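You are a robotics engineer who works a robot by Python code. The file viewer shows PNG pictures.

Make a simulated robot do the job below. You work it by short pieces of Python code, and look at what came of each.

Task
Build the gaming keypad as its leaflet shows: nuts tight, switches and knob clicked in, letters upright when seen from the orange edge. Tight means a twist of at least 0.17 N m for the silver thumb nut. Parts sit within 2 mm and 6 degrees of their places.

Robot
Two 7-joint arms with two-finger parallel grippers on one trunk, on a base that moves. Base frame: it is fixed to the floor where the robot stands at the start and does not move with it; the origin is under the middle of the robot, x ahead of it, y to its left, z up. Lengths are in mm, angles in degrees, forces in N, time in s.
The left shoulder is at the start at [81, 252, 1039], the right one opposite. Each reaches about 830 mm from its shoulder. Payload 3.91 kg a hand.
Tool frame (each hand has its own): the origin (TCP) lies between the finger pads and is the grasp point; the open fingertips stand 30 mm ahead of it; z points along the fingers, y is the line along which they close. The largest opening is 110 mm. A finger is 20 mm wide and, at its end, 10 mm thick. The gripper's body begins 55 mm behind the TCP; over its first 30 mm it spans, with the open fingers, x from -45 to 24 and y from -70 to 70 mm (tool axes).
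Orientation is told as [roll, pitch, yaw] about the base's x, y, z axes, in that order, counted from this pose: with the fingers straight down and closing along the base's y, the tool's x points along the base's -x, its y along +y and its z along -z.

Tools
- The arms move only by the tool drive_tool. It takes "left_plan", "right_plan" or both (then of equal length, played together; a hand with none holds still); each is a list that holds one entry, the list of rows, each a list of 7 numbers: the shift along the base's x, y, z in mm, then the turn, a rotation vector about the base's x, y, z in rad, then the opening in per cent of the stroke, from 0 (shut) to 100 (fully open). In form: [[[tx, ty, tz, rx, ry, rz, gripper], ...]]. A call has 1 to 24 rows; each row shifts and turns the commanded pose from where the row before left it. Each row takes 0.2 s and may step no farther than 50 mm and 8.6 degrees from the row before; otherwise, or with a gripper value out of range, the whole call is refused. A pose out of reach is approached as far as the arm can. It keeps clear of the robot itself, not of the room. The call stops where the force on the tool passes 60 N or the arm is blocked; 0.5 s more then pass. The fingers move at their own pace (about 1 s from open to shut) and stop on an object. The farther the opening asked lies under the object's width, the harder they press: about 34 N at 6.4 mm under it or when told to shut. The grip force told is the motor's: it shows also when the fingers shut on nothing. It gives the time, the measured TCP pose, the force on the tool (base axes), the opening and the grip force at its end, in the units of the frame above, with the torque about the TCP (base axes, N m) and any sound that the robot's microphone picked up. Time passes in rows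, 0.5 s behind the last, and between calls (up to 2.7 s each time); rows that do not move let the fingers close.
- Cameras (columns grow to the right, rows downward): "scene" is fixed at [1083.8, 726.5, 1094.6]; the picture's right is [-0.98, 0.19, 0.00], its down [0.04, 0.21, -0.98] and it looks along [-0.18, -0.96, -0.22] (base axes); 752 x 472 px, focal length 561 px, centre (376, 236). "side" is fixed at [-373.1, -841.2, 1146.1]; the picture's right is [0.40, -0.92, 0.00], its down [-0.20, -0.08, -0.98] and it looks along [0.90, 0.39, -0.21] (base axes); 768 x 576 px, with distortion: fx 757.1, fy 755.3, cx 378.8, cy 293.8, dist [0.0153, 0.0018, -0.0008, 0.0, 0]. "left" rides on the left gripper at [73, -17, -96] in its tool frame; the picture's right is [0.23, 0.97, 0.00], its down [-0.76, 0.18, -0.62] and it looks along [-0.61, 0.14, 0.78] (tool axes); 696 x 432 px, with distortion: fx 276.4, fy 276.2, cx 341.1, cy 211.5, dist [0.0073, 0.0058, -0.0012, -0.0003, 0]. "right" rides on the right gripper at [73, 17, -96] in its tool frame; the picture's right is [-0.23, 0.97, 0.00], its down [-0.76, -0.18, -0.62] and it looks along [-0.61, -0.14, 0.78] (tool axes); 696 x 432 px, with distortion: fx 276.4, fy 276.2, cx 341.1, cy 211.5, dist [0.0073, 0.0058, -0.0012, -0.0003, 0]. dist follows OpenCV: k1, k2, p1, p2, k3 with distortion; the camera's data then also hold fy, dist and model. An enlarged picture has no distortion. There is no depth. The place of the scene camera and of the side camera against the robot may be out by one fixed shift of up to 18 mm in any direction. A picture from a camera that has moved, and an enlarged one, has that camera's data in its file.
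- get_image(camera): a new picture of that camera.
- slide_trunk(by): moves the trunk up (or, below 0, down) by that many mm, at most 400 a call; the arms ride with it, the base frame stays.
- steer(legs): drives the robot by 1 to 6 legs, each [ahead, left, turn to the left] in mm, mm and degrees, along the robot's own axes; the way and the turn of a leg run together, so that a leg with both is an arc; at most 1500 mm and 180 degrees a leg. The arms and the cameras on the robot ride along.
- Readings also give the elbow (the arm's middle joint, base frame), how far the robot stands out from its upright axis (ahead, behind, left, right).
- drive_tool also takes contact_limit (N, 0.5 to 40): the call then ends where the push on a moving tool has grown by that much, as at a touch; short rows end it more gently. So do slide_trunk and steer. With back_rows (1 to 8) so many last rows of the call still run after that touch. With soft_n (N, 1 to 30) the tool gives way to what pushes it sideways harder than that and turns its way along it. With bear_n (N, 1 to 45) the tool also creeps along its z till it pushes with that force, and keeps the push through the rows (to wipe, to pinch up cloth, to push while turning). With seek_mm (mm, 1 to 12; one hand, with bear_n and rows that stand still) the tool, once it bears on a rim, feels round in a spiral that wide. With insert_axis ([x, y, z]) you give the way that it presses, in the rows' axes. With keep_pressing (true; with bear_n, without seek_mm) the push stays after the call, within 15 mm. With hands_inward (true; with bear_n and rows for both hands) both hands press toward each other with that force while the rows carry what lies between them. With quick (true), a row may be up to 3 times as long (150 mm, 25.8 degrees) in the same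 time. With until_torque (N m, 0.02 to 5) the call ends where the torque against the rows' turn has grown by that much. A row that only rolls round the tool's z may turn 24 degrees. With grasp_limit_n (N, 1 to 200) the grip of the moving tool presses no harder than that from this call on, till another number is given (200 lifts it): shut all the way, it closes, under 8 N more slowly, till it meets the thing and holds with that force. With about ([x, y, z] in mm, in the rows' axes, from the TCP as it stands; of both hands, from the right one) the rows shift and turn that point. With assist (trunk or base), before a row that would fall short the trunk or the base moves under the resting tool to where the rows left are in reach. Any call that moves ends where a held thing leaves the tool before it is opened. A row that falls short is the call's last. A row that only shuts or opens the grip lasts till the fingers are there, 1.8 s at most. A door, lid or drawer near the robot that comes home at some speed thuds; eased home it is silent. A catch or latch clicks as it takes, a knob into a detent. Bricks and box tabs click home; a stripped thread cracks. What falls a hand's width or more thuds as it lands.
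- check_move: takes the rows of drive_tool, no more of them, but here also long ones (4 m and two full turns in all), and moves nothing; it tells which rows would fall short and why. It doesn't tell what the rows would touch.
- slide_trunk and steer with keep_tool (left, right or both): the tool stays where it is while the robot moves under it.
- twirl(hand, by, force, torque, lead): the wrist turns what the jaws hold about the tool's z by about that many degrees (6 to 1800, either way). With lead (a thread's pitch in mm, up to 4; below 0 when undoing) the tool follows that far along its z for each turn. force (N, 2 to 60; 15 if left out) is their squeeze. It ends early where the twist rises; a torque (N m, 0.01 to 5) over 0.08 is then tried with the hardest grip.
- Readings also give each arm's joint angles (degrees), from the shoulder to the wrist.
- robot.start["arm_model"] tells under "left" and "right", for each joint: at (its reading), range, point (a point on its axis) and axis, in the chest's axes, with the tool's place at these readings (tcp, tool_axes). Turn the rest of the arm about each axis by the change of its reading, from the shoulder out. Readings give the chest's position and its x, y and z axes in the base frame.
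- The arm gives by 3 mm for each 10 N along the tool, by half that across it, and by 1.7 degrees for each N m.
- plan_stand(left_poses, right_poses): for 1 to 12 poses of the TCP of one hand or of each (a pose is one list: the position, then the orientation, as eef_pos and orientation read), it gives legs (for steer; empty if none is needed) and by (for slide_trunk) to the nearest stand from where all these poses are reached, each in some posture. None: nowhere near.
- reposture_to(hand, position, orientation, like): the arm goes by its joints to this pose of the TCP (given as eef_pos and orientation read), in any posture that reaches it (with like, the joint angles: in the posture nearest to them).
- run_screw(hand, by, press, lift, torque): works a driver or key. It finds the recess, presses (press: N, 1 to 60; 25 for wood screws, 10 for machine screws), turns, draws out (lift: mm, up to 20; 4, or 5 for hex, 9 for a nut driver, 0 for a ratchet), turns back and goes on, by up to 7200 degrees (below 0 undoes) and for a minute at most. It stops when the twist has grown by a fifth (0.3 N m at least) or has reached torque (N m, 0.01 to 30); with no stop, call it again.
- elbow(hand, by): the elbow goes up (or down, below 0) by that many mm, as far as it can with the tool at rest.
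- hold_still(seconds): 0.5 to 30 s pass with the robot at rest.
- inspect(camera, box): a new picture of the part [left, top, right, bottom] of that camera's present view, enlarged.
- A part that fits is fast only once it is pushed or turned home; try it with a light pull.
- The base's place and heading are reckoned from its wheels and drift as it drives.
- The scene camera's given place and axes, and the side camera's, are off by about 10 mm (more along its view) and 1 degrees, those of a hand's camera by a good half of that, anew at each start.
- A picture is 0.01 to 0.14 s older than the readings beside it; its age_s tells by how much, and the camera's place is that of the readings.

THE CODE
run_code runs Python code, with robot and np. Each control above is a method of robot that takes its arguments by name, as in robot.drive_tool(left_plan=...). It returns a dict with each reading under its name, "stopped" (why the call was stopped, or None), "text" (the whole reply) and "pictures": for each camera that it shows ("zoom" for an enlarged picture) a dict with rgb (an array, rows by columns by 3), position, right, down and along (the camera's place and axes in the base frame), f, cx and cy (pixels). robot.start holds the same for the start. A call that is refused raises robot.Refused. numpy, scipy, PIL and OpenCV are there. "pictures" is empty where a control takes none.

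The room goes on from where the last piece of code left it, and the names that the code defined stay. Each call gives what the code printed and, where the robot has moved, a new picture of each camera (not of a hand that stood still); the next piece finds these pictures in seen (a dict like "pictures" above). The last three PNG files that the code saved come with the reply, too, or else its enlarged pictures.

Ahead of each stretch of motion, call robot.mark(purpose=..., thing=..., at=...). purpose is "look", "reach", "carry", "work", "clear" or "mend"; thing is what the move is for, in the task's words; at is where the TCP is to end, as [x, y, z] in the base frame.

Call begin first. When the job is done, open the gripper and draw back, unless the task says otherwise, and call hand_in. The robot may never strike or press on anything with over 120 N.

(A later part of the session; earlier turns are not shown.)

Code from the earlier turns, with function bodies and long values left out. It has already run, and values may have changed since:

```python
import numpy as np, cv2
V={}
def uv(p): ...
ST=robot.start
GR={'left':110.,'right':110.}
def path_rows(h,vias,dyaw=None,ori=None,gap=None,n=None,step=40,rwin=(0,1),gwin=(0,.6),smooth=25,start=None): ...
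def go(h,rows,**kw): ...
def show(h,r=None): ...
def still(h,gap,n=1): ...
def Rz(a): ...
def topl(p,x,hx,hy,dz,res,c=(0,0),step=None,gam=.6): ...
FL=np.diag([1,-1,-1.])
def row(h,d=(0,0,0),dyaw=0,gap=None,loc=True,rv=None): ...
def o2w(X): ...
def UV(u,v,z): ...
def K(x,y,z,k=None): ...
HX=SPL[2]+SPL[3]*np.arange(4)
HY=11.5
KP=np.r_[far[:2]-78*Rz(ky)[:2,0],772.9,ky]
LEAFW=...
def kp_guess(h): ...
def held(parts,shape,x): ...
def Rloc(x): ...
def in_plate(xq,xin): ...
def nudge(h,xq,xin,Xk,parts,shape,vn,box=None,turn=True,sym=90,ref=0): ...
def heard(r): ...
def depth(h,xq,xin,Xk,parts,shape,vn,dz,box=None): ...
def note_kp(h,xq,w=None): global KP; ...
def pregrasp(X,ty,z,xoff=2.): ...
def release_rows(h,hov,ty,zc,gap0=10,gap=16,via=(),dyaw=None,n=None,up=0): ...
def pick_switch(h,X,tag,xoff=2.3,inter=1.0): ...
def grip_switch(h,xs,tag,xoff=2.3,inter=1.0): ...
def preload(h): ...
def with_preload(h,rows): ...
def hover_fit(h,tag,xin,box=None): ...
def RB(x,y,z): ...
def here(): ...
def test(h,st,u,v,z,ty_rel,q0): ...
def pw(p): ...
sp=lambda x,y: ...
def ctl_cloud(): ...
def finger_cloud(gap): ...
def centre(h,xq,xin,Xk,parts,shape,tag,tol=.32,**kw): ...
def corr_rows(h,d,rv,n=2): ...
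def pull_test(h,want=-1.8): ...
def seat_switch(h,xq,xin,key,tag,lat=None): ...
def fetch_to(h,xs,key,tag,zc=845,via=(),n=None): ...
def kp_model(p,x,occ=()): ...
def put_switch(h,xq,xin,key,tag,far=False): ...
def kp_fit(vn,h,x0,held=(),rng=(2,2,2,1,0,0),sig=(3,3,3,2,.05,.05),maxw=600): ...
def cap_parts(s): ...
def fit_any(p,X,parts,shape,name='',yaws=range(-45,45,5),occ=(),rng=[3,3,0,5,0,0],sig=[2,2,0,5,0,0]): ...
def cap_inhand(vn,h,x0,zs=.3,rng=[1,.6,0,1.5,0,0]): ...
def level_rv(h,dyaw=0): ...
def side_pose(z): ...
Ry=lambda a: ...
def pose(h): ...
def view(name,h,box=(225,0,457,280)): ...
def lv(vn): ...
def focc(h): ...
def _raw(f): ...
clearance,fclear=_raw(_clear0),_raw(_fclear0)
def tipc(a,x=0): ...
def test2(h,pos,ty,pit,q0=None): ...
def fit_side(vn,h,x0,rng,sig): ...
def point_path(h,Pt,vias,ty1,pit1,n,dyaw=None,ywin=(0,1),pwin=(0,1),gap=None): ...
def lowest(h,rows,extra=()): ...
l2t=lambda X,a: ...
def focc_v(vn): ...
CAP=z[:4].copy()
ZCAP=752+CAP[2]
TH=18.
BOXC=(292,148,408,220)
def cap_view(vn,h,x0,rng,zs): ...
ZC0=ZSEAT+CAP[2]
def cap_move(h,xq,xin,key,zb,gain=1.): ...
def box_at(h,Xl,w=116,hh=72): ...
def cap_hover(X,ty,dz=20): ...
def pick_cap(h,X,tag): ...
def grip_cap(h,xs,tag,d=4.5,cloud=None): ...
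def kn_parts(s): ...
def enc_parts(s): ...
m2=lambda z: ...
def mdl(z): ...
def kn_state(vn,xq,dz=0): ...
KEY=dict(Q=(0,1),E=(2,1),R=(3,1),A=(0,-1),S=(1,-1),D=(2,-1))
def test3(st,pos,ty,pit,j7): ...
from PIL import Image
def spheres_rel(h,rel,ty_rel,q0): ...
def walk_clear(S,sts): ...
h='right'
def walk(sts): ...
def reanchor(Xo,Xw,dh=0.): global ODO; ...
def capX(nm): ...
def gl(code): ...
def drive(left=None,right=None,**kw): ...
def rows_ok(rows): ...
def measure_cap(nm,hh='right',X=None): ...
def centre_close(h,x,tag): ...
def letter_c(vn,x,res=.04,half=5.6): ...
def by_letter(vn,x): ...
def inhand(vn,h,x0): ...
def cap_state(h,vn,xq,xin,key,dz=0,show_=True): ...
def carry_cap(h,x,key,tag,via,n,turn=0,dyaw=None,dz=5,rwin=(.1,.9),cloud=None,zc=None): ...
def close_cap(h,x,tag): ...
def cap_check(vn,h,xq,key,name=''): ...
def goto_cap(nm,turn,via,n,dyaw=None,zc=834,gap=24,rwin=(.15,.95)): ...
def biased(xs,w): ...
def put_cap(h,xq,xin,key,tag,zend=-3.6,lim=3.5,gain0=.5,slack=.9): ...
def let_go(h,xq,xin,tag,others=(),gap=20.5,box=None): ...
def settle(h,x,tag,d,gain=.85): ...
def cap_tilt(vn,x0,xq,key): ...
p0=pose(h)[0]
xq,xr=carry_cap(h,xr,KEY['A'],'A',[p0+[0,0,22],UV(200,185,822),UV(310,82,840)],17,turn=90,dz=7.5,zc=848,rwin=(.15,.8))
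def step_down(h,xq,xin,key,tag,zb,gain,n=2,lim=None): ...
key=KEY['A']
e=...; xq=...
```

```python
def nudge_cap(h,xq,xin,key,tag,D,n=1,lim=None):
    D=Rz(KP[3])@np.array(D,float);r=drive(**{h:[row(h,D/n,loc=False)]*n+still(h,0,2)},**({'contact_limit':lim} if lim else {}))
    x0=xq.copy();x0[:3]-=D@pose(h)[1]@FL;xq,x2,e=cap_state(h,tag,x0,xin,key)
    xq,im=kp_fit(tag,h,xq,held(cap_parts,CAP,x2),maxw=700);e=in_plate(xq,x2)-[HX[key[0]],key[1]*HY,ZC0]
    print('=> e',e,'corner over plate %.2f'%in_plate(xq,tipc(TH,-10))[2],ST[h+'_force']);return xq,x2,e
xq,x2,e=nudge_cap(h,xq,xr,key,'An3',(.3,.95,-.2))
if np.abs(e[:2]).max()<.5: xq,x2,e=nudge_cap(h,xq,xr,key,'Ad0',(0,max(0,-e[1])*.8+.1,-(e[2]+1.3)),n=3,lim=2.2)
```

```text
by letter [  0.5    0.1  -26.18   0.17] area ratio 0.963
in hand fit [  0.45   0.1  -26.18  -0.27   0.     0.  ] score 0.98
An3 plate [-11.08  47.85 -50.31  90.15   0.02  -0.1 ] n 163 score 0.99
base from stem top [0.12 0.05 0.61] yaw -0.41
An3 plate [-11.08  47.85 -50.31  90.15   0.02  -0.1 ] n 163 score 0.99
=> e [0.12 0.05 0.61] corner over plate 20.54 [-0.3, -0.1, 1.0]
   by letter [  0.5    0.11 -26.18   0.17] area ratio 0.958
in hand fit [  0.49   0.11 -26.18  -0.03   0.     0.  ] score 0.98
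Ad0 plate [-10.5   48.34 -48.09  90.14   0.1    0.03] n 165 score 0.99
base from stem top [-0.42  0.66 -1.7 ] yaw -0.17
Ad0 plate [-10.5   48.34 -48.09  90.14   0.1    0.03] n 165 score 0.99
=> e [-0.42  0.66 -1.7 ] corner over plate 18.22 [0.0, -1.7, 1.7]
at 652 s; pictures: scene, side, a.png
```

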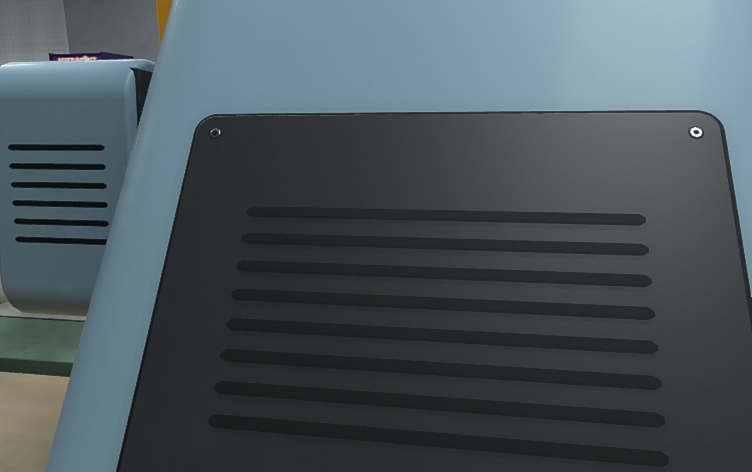

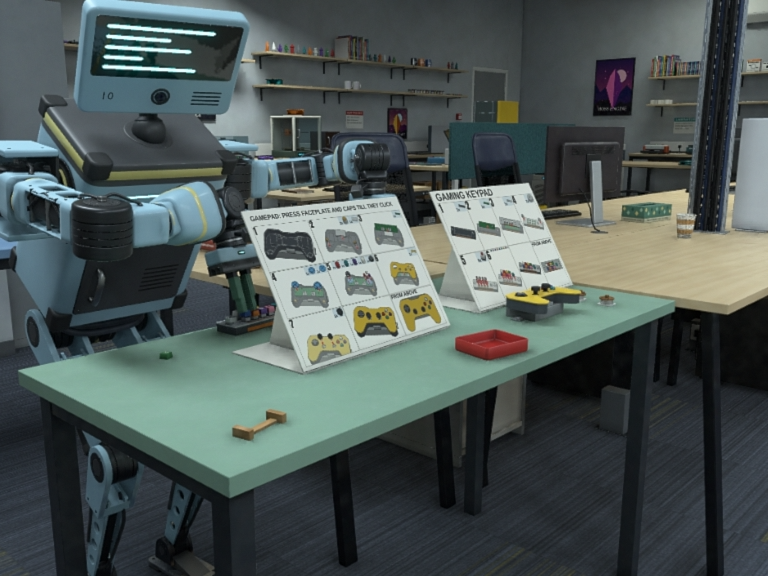

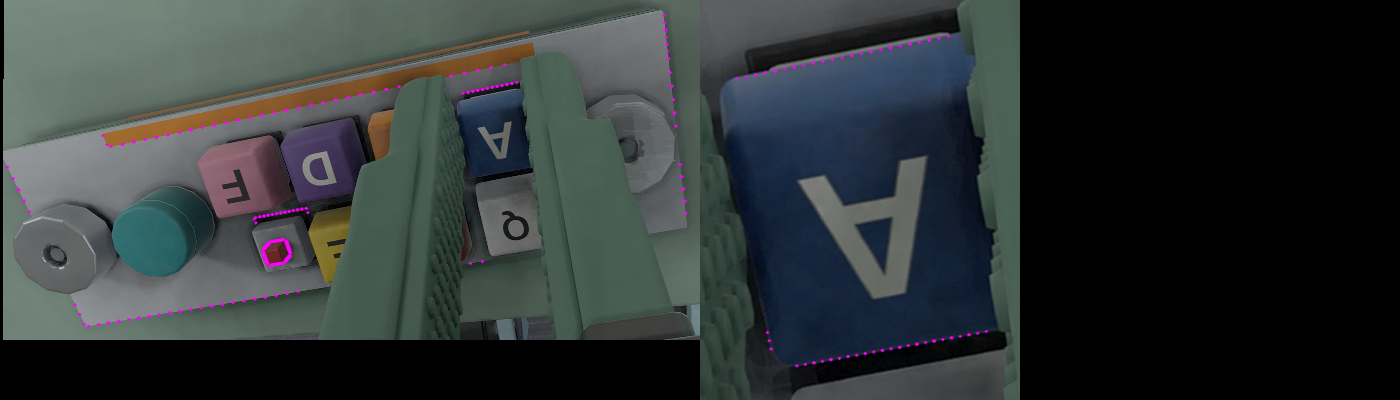

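```python
xq=let_go(h,xq,xr,'A',[('Q',(0,1)),('D',(2,-1)),('F',(3,-1))],gap=19.2);show(h)
view('At',h,BOXC);Image.fromarray(V['At']['rgb']).save('a.png')
```

```text
[]
Ar plate [-10.32  48.53 -47.78  90.15   0.09   0.03] n 161 score 0.99
A fit [  1.56   0.57 -28.55  90.65   0.     0.  ] score 0.99
A top on stem 18.25 (score 0.95); free fit off seat [-0.14 -0.23  1.02] yaw 0.5
Q fit [-21.4    0.55 -28.4   90.54   0.     0.  ] score 0.96
Q top on stem 19.00 (score 0.98); free fit off seat [-0.1  -0.27  1.14] yaw 0.4
D fit [  1.32  44.35 -28.65  90.34   0.     0.  ] score 1.00
D top on stem 18.50 (score 0.99); free fit off seat [-0.3  -0.1   0.95] yaw 0.2
F fit [  1.17  66.13 -28.46  89.87   0.     0.  ] score 0.97
F top on stem 18.50 (score 0.91); free fit off seat [-0.47 -0.    1.14] yaw -0.3
right t 652.4 pos [861.9  -23.   820.44] ori [ 0.05  0.12 71.46] F [-1.1, 0.2, 0.2] T [0.01, 0.03, -0.02] gap 19.4 0.1 q [116.2, 6.1, -89.7, 116.6, -114.7, 97.7, 104.2] elbow [576.9, 75.6, 990.6] | stopped: None
at 652 s; pictures: scene, right, side, b.png, a.png
```

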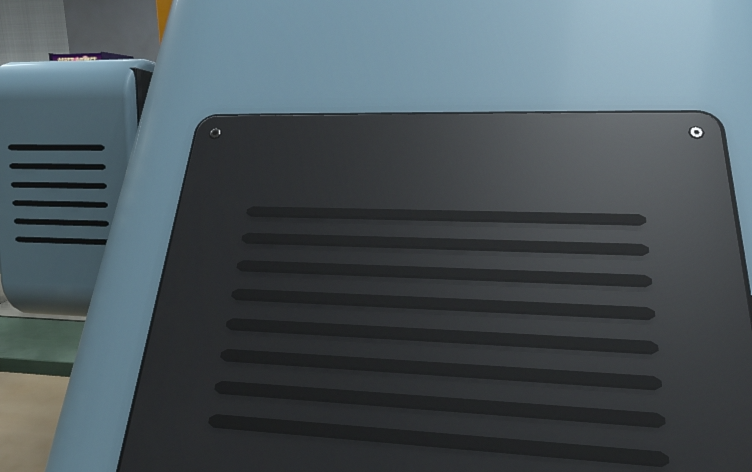

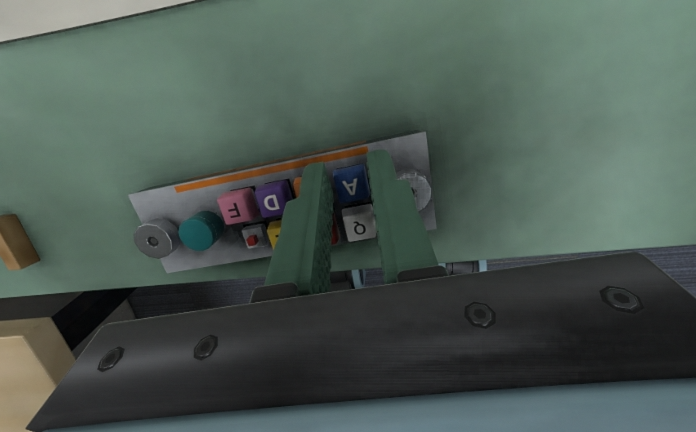

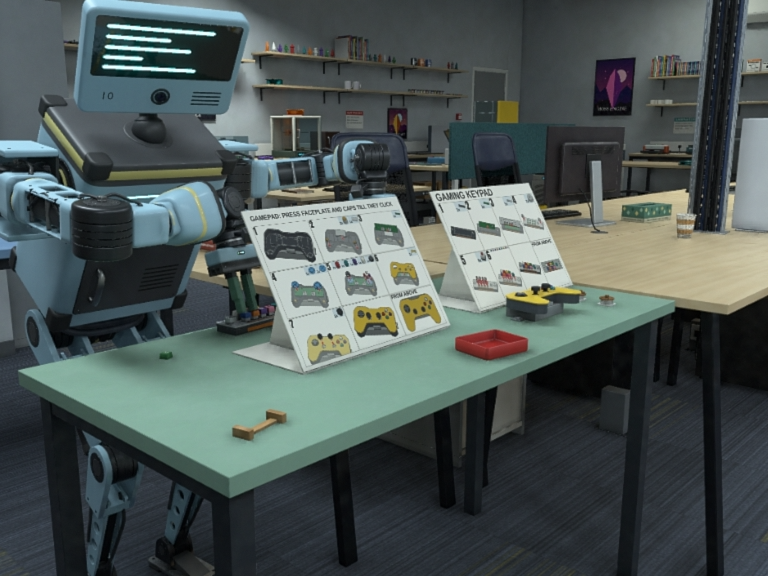

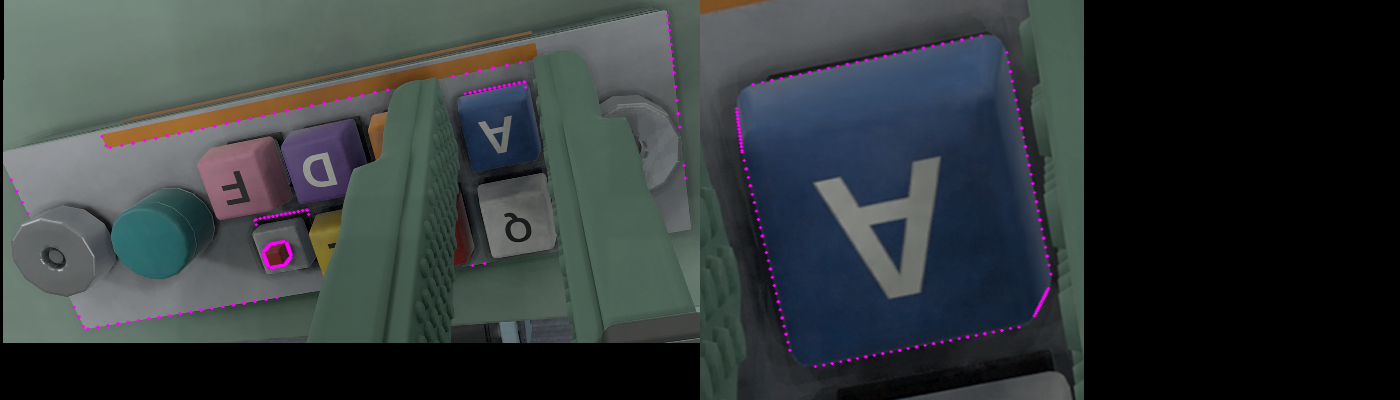

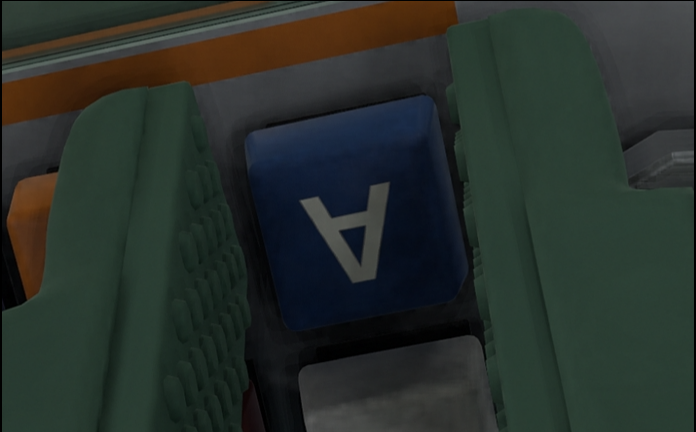

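```python
xs=goto_cap('R',0,[UV(330,78,840),UV(225,112,824)],13,dyaw=-68,zc=842,rwin=(.22,.95))
```

```text
turn -68 low [52.0, 59.6, 59.3, 58.9, 58.4, 57.2, 54.2, 51.1] [-0.3  0.1 13.6]
room (np.float64(79.5), 12)
clearance {'left': (84, 0, 25), 'right': (80, 12, 14), 'between': (240, 0)} q end {'left': [119.0, 100.0, -75.0, 125.0, -83.0, 98.0, -60.0], 'right': [112.0, 36.0, -85.0, 122.0, -109.0, 109.0, 147.0]}
every row is in reach
max row 22.0 7.18 n 16
right t 655.7 pos [644.77  14.38 811.26] ori [0.27 0.15 3.38] F [-0.1, 1.1, 1.1] T [0.0, 0.0, 0.02] gap 24.2 0.0 q [119.8, 35.6, -93.3, 121.7, -104.7, 102.7, 149.3] elbow [442.5, 179.0, 1013.4] | stopped: None
R fit [ -0.85  -0.88 -48.55  -0.11   0.     0.  ] score 0.96
letter yaw in hand 0.0
letter (array([-0.34,  0.29]), np.float64(36.769600000000004))
at 656 s; pictures: scene, right, side, b.png
```

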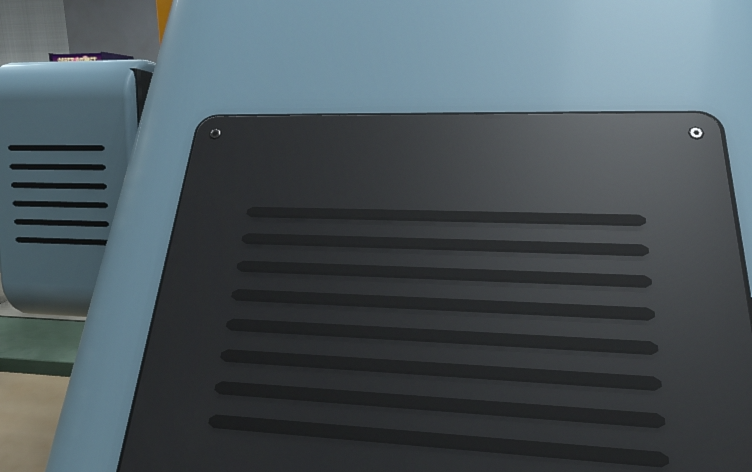

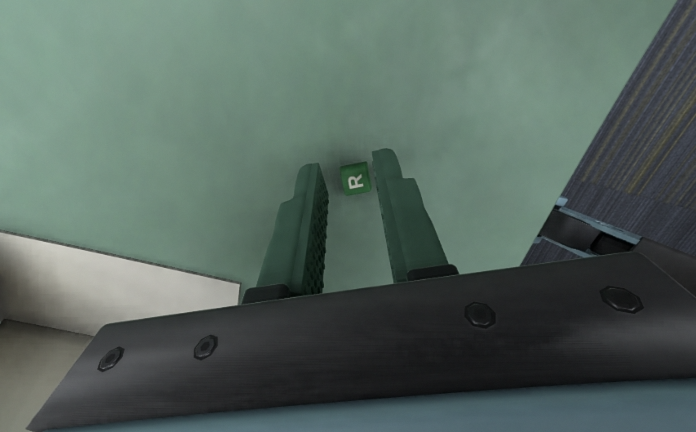

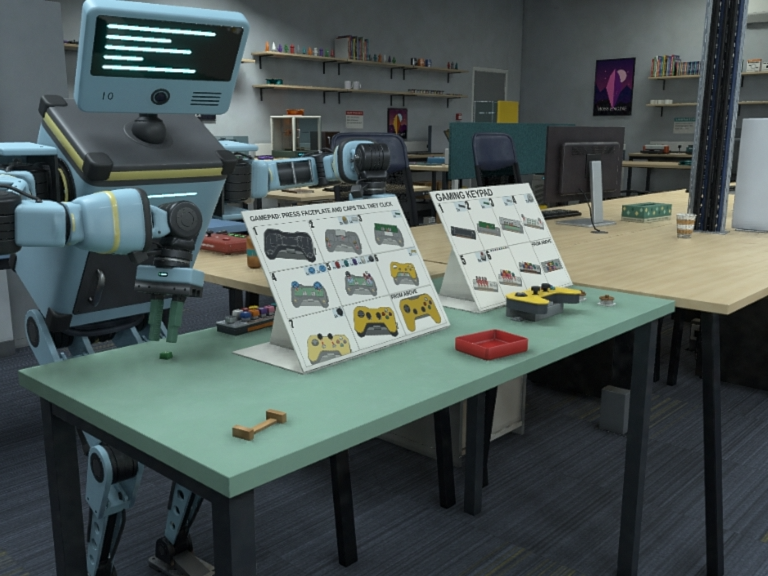

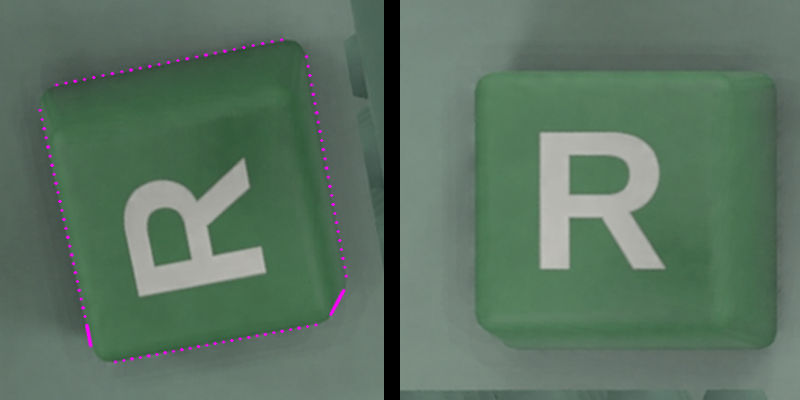

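```python
x=grip_cap(h,xs,'R',d=3.2,cloud=LEAFW);print('z by arm',ZCAP-pose(h)[0][2])
e=tipc(TH,-10)-x[:3]
good=lambda e: 2.8<-e[2]<3.9 and -1.5<e[0]<.9 and abs(e[1])<1.3
if not good(e): x=settle(h,x,'R',3.2,.5);e=tipc(TH,-10)-x[:3]
if good(e): xr,ok=close_cap(h,x,'R')
```

```text
room (np.float64(79.3), 0)
Ro fit [  0.26  -0.12 -27.27  -0.15   0.     0.  ] score 0.90
   corner from top centre [-1.07  0.12 -2.59]
z by arm -27.07329034472764
Ro fit [ -0.44   0.12 -26.72  -0.14   0.     0.  ] score 0.90
   corner from top centre [-0.37 -0.12 -3.14]
z by arm -27.382173506064987
right t 660.0 pos [645.07  15.05 791.74] ori [0.31 0.01 3.49] F [-0.6, 0.0, 0.6] T [0.02, -0.02, -0.04] gap 15.1 8.1 q [118.1, 35.4, -95.5, 121.4, -107.4, 100.7, 149.8] elbow [446.3, 180.5, 1001.2] | stopped: None
   by letter [ -0.43   0.   -26.72  -0.14] area ratio 0.969
in hand fit [ -0.39   0.   -26.72   0.13   0.     0.  ] score 0.89
held True [0.25, -0.15, -0.04] corner [-0.38 -0.   -3.14]
at 660 s; pictures: scene, right, side, a.png, c.png
```

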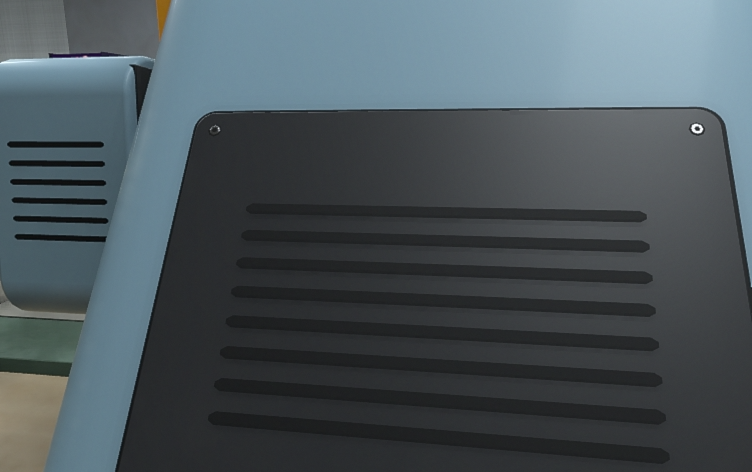

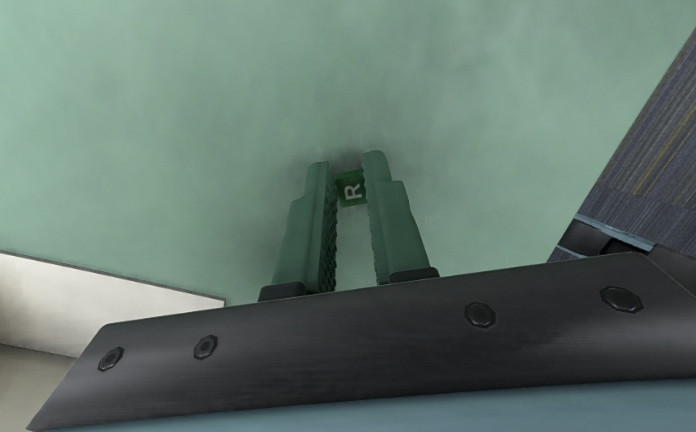

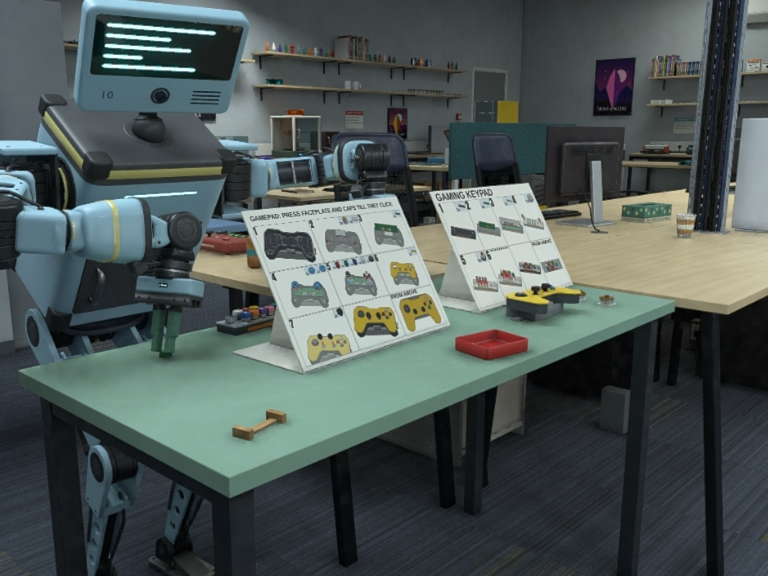

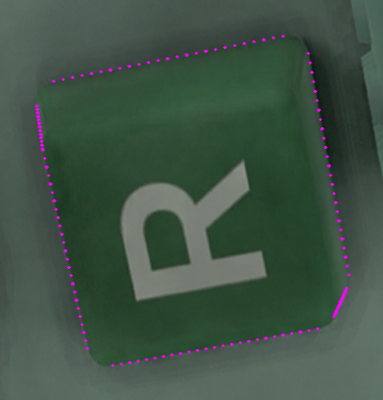

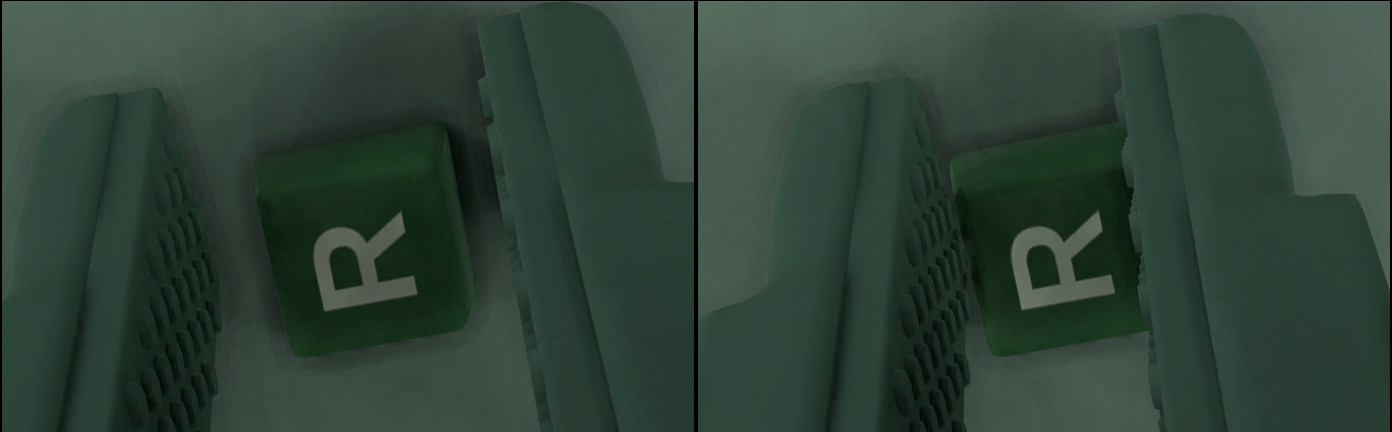

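```python
BOXN=BOXQ=(240,0,470,284)
p0=pose(h)[0]
xq,xr=carry_cap(h,xr,KEY['R'],'R',[p0+[0,0,20],UV(270,80,828),UV(360,62,846)],22,turn=0,dyaw=158,dz=7.5,zc=848,rwin=(.04,.9))
```

```text
room (np.float64(82.3), 0) turn 158
clearance {'left': (86, 0, 10), 'right': (82, 0, 14), 'between': (193, 20)} q end {'left': [119.0, 100.0, -75.0, 125.0, -83.0, 97.0, -60.0], 'right': [121.0, 6.0, -92.0, 109.0, -96.0, 71.0, 10.0]}
max row 17.4 8.35 n 25
right t 665.2 pos [934.35 -24.92 830.92] ori [ -0.34   0.18 161.11] F [-0.7, -0.2, -0.2] T [-0.02, 0.01, -0.01] gap 15.1 7.7 q [121.9, 5.3, -92.5, 108.9, -95.5, 70.1, 10.2] elbow [581.9, 70.4, 1022.3] | stopped: None
   by letter [ -0.48   0.08 -26.72   0.13] area ratio 0.954
in hand fit [ -0.43   0.08 -26.72  -0.29   0.     0.  ] score 0.97
Rh plate [-19.82 -11.76 -57.79   0.47  -0.34   0.13] n 92 score 1.00
off stem [ 1.33 -0.01  7.58] yaw -0.7621128274611877
at 665 s; pictures: scene, right, side, b.png
```

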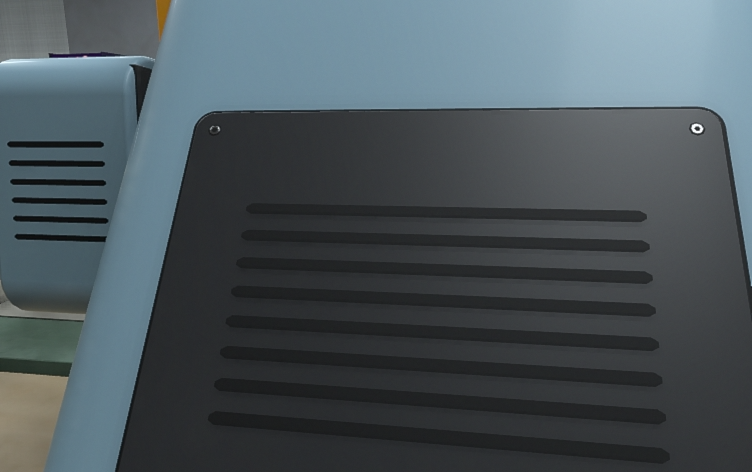

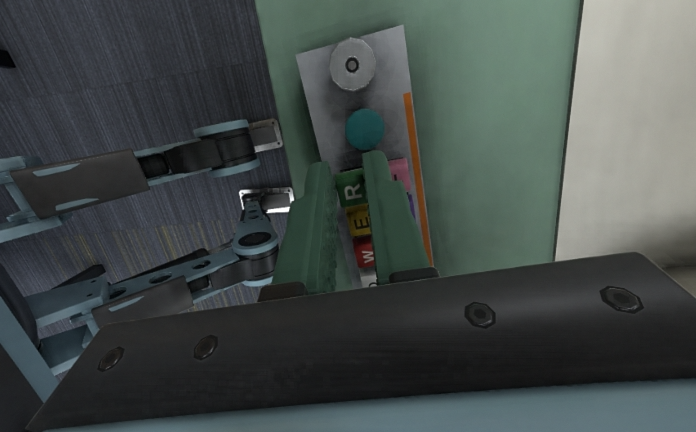

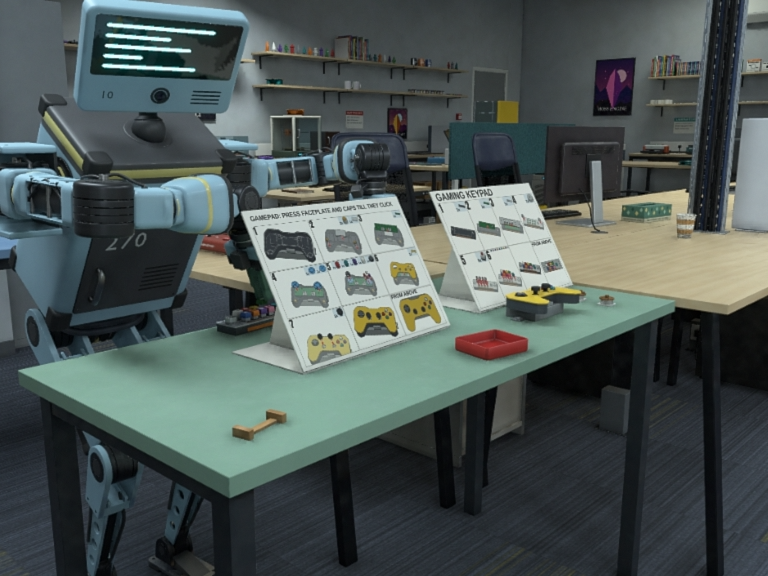

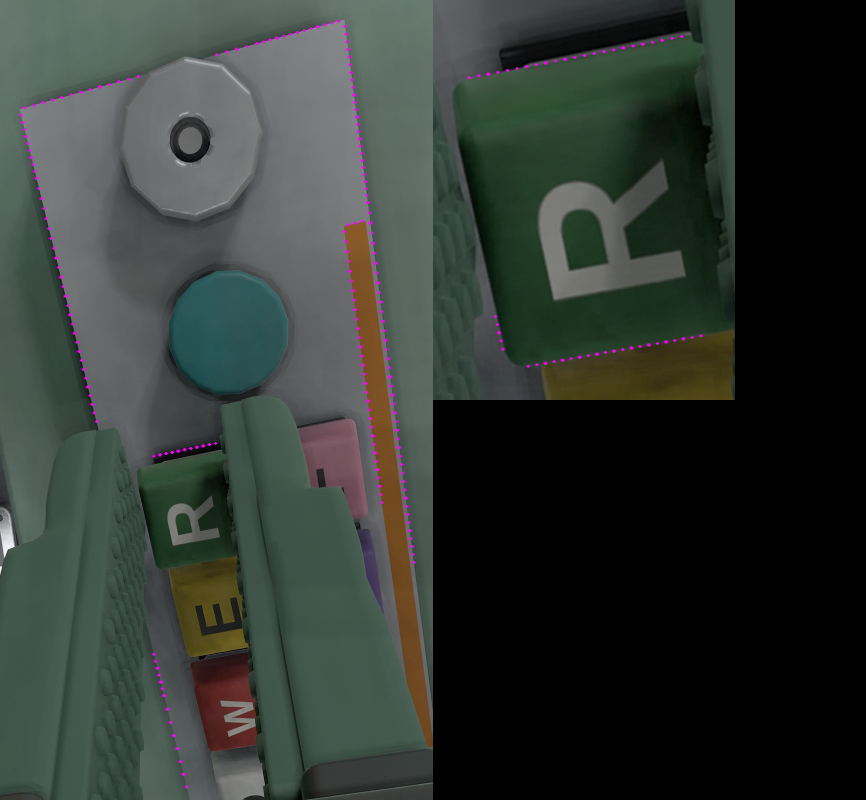

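```python
key=KEY['R'];robot.mark(purpose='carry',thing='R cap',at=list(map(float,pose(h)[0]+[0,0,-9.3])))
xq,x2,e=nudge_cap(h,xq,xr,key,'Rn0',(-.8,.7,-5.4),n=3)
```

```text
by letter [ -0.48   0.07 -26.72  -0.29] area ratio 0.955
in hand fit [ -0.48   0.07 -26.72  -0.2    0.     0.  ] score 0.93
Rn0 plate [-18.29 -12.81 -52.08   0.48  -0.3    0.07] n 95 score 1.00
base from stem top [-0.15  1.1   1.84] yaw -0.68
Rn0 plate [-18.29 -12.81 -52.08   0.48  -0.3    0.07] n 95 score 1.00
=> e [-0.15  1.1   1.84] corner over plate 22.31 [-0.4, 0.4, 0.6]
at 666 s; pictures: scene, right, side, a.png
```

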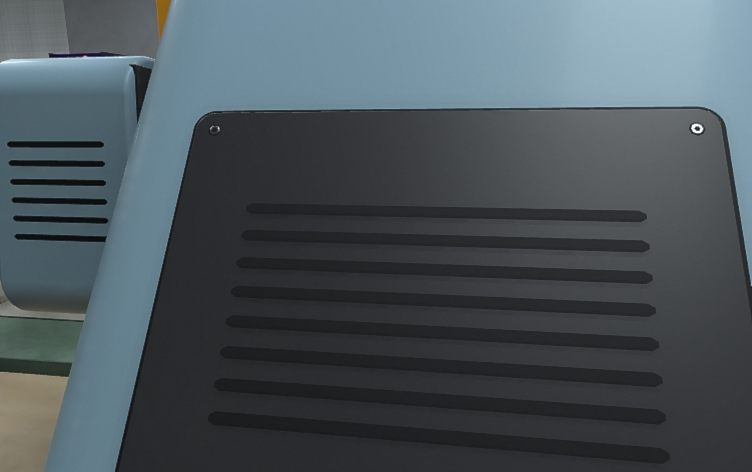

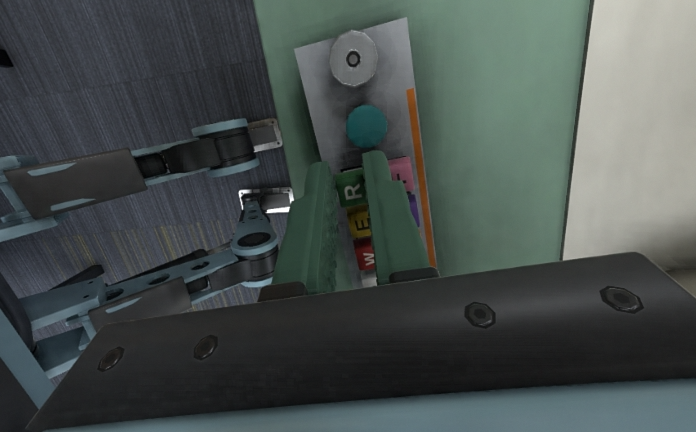

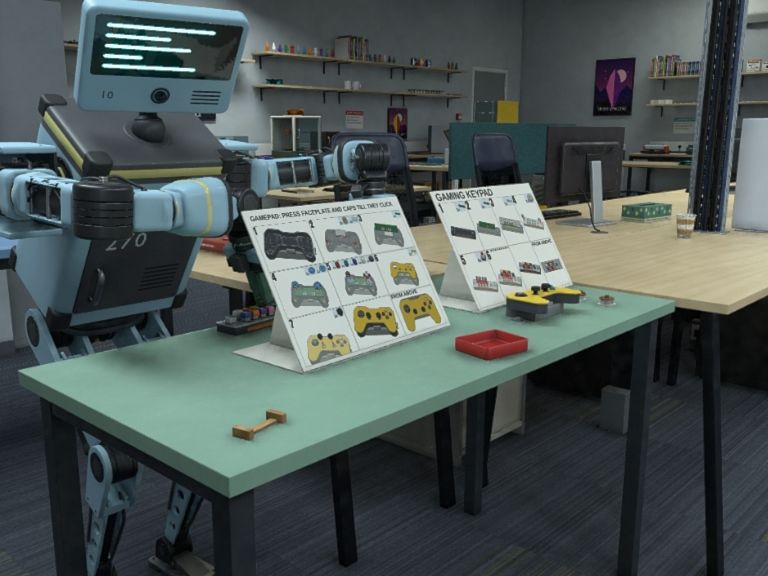

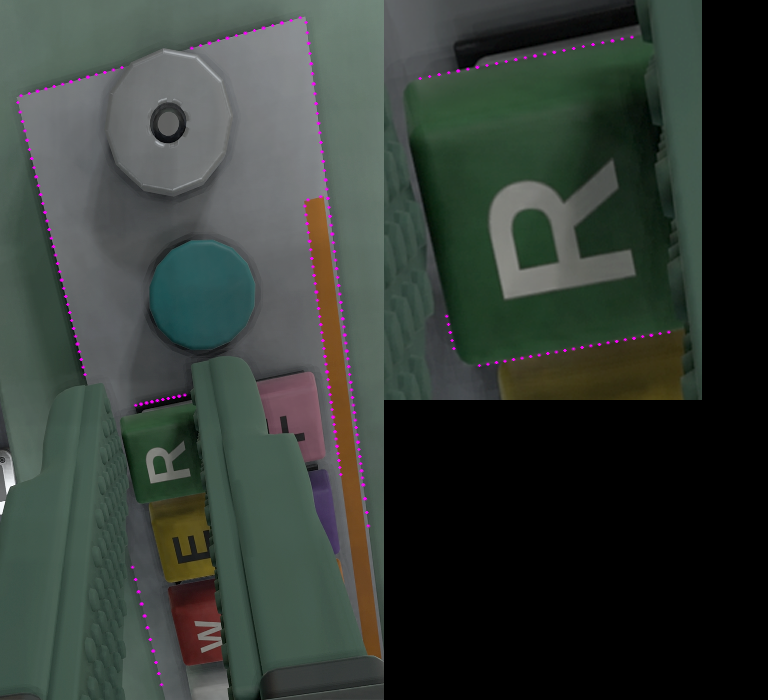

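```python
xq,x2,e=nudge_cap(h,xq,xr,key,'Rn1',(0,-.7,-1.1),n=1)
if np.abs(e[:2]).max()<.5: xq,x2,e=nudge_cap(h,xq,xr,key,'Rd0',(0,-e[1]*.3,-(e[2]+1.8)),n=3,lim=2.2)
```

```text
by letter [ -0.48   0.06 -26.72  -0.29] area ratio 0.958
in hand fit [ -0.49   0.06 -26.72  -0.11   0.     0.  ] score 0.90
Rn1 plate [-18.32 -11.72 -51.08   0.49  -0.23   0.07] n 92 score 1.00
base from stem top [-0.13  0.03  0.83] yaw -0.60
Rn1 plate [-18.32 -11.72 -51.08   0.49  -0.23   0.07] n 92 score 1.00
=> e [-0.13  0.03  0.83] corner over plate 21.29 [0.0, -0.6, -0.2]
   by letter [ -0.48   0.07 -26.72  -0.29] area ratio 0.960
in hand fit [ -0.45   0.07 -26.72   0.06   0.     0.  ] score 0.90
Rd0 plate [-17.85 -11.59 -48.89   0.49  -0.24   0.12] n 92 score 1.00
base from stem top [-0.61 -0.08 -1.35] yaw -0.43
Rd0 plate [-17.85 -11.59 -48.89   0.49  -0.24   0.12] n 92 score 1.00
=> e [-0.61 -0.08 -1.35] corner over plate 19.11 [-0.1, 0.1, 1.6]
at 668 s; pictures: scene, right, side, a.png
```

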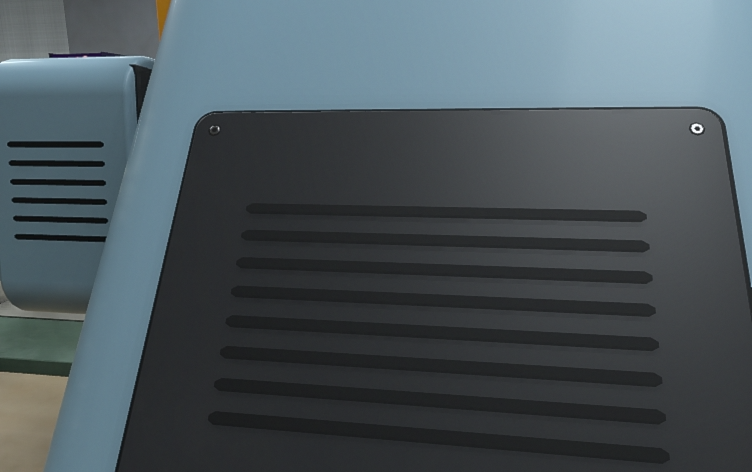

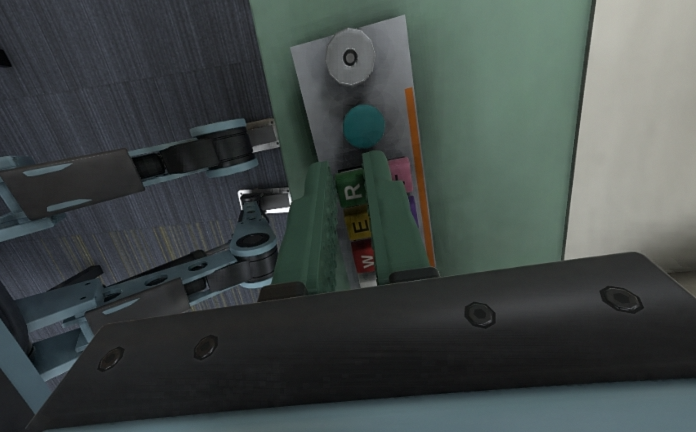

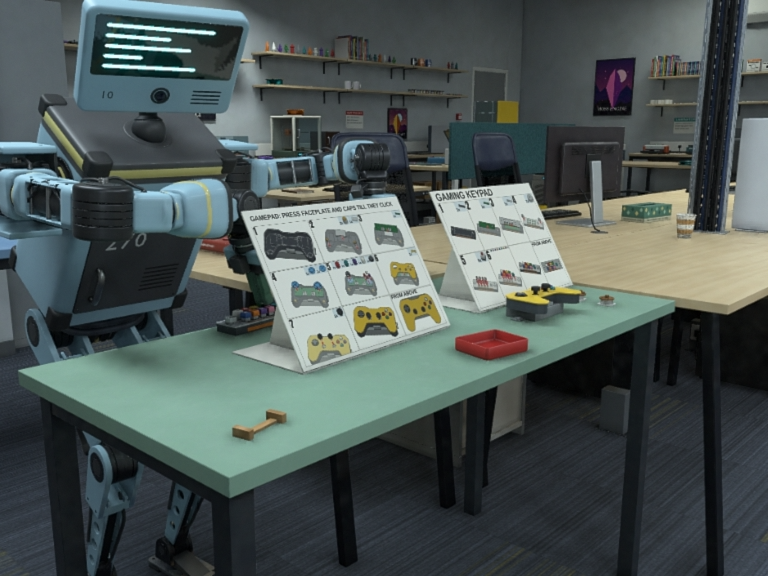

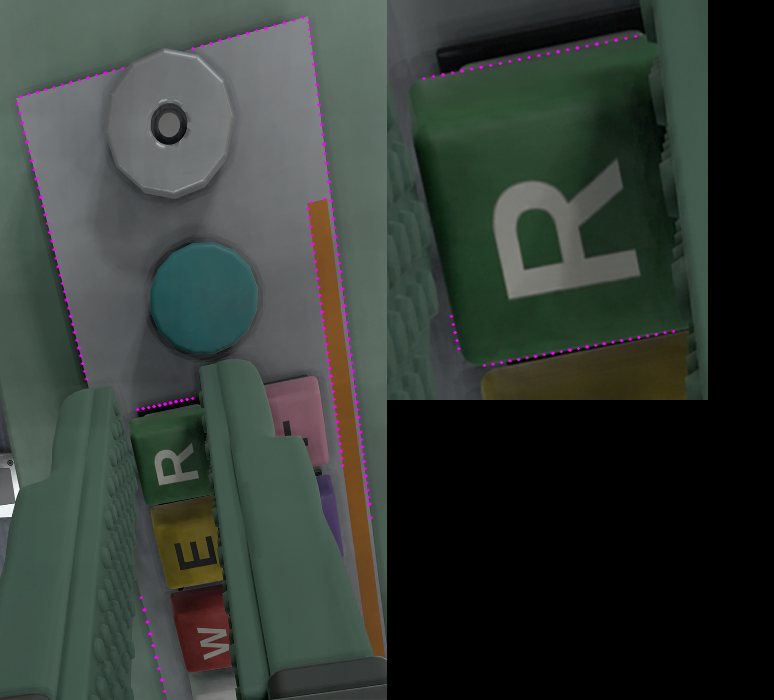

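```python
xq=let_go(h,xq,xr,'R',[('E',(2,1)),('W',(1,1))],gap=19.);show(h)
view('Rt',h,BOXC);Image.fromarray(V['Rt']['rgb']).save('a.png')
```

```text
[]
Rr plate [-17.85 -11.64 -48.84   0.49  -0.25   0.12] n 92 score 1.00
R fit [  0.16   0.12 -30.16   0.55   0.     0.  ] score 0.98
R top on stem 19.00 (score 0.94); free fit off seat [0.03 0.02 0.57] yaw 0.1
E fit [-21.33  -0.27 -29.46   1.04   0.     0.  ] score 0.96
E top on stem 18.25 (score 0.95); free fit off seat [ 0.51 -0.18  1.23] yaw 0.5
W fit [-44.03  -0.1  -30.9    1.     0.     0.  ] score 0.99
W top on stem 18.25 (score 0.97); free fit off seat [-0.23  0.18 -0.26] yaw 0.5
right t 669.0 pos [932.11 -25.65 823.29] ori [ -0.24   0.17 161.  ] F [-0.2, 0.0, -0.3] T [0.02, 0.0, 0.01] gap 19.2 0.2 q [121.1, 5.6, -93.4, 109.1, -96.6, 69.5, 10.2] elbow [578.6, 70.2, 1019.2] | stopped: None
at 669 s; pictures: scene, right, side, b.png, a.png
```

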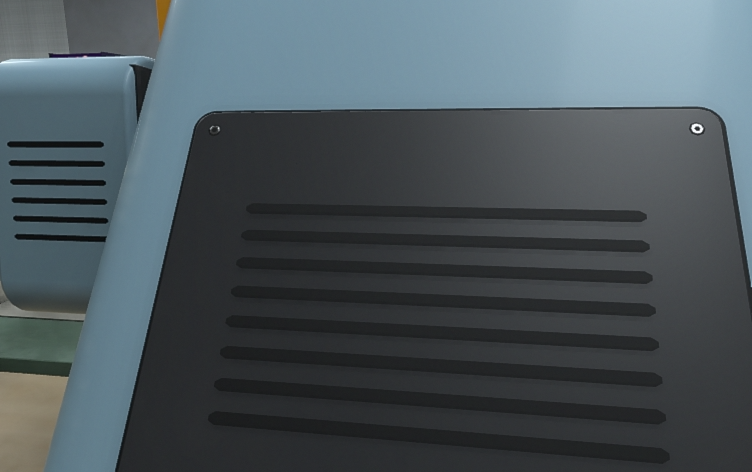

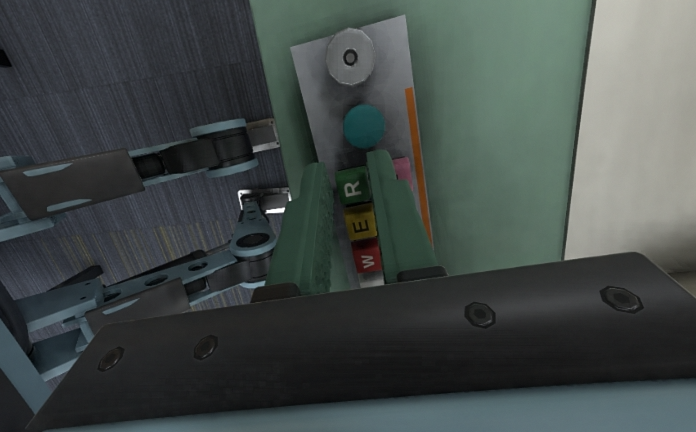

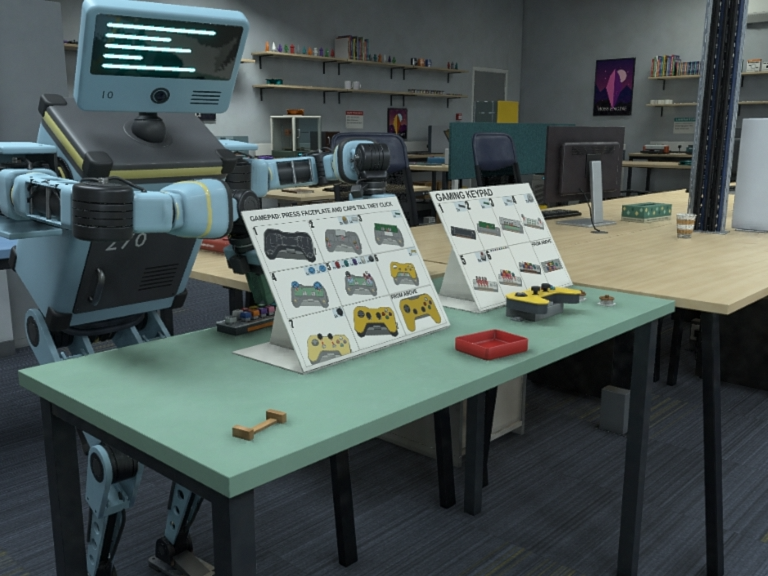

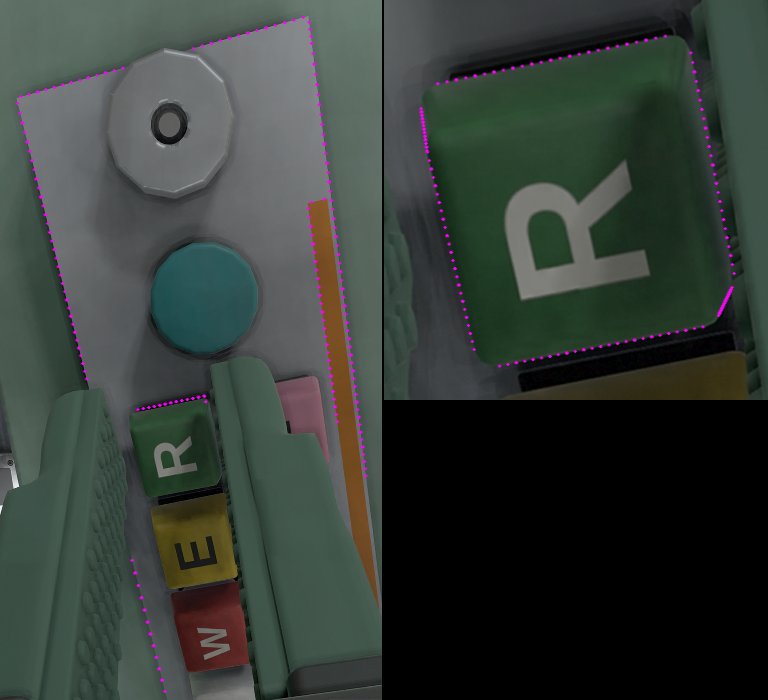

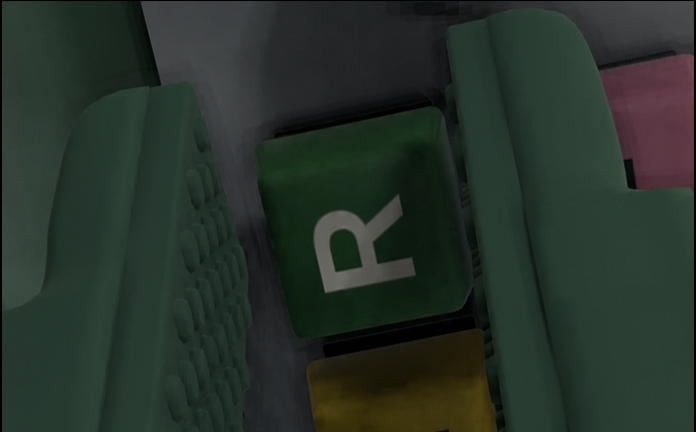

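```python
p0=pose(h)[0];tg=K(-5,6,128)
rows=path_rows(h,[p0+[0,0,40],tg],gap=GR[h],n=6,smooth=20)
for r_ in rows[2:]: r_[6]=95.
rows+=still(h,104.5,3);cl=clearance(right=rows);fc=fclear(h,rows,LEAFW);print(fc,np.round(rows[:2],1))
if cl[h][0]>25 and fc[0]>25 and rows_ok(rows):
    robot.mark(purpose='clear',thing='keypad',at=list(map(float,tg)))
    r=go(h,rows);print(heard(r))
    view('fin',h,(250,0,482,300));xq,im=kp_fit('fin',h,kp_guess(h),rng=(3,3,3,1,0,0),maxw=900)
    print('keypad uv',uv(o2w(note_kp(h,xq)[:3])))
    for nm,key in dict(KEY,W=(1,1),F=(3,-1)).items(): cap_check('fin',h,xq,key,nm)
    Image.fromarray(topl(lv('fin'),xq[:4],105,38,18.7,.14)).save('a.png')
    z=robot.inspect(camera='side',box=[440,180,590,290]);Image.fromarray(z['pictures']['zoom']['rgb']).save('b.png')
```

```text
clearance {'left': (86, 0, 10), 'right': (88, 6, 12), 'between': (194, 0)} q end {'left': [119.0, 100.0, -75.0, 125.0, -83.0, 97.0, -60.0], 'right': [128.0, 10.0, -86.0, 112.0, -87.0, 75.0, 9.0]}
(np.float64(87.8), 5) [[ 0.   0.  11.3  0.   0.   0.  17.3]
 [-0.3  0.  14.5  0.   0.   0.  17.3]]
max row 16.1 0.0 n 9
right t 670.9 pos [908.77 -22.49 899.26] ori [ -0.08   0.29 161.12] F [0.9, -0.2, 1.4] T [0.01, 0.01, 0.02] gap 104.4 0.0 q [127.2, 9.8, -85.2, 111.9, -87.4, 75.6, 8.7] elbow [555.3, 82.5, 1060.1] | stopped: None
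[]
fin plate [   5.8    -7.78 -127.09    0.59   -0.08    0.25] n 161 score 0.99
keypad uv [469.88  60.97 772.2 ]
Q fit [ -41.78    3.28 -108.04    0.89    0.      0.  ] score 0.97
Q top on stem 17.75 (score 0.97); free fit off seat [0.31 0.02 0.66] yaw 0.3
E fit [   1.94    3.63 -108.45    1.29    0.      0.  ] score 1.00
E top on stem 18.25 (score 0.99); free fit off seat [ 0.11 -0.07  0.44] yaw 0.7
R fit [  23.74    3.97 -108.39    0.74    0.      0.  ] score 0.95
R top on stem 19.75 (score 0.91); free fit off seat [-0.05  0.04  0.59] yaw 0.2
A fit [ -41.7   -19.83 -108.29    1.05    0.      0.  ] score 0.93
A top on stem 18.00 (score 0.88); free fit off seat [ 0.16 -0.09  0.38] yaw 0.5
S fit [ -19.61  -19.34 -107.97    0.01    0.      0.  ] score 0.99
S top on stem 17.75 (score 0.98); free fit off seat [0.29 0.18 0.79] yaw -0.6
D fit [   2.13  -19.27 -108.02    0.95    0.      0.  ] score 0.90
D top on stem 18.00 (score 0.79); free fit off seat [0.06 0.02 0.84] yaw 0.4
W fit [ -19.9     3.57 -108.18    0.86    0.      0.  ] score 0.98
W top on stem 18.50 (score 0.95); free fit off seat [0.23 0.09 0.61] yaw 0.3
F fit [  24.04  -18.89 -108.17    0.35    0.      0.  ] score 0.97
F top on stem 17.50 (score 0.95); free fit off seat [0.01 0.18 0.78] yaw -0.2
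at 671 s; pictures: scene, right, side, a.png, b.png
```

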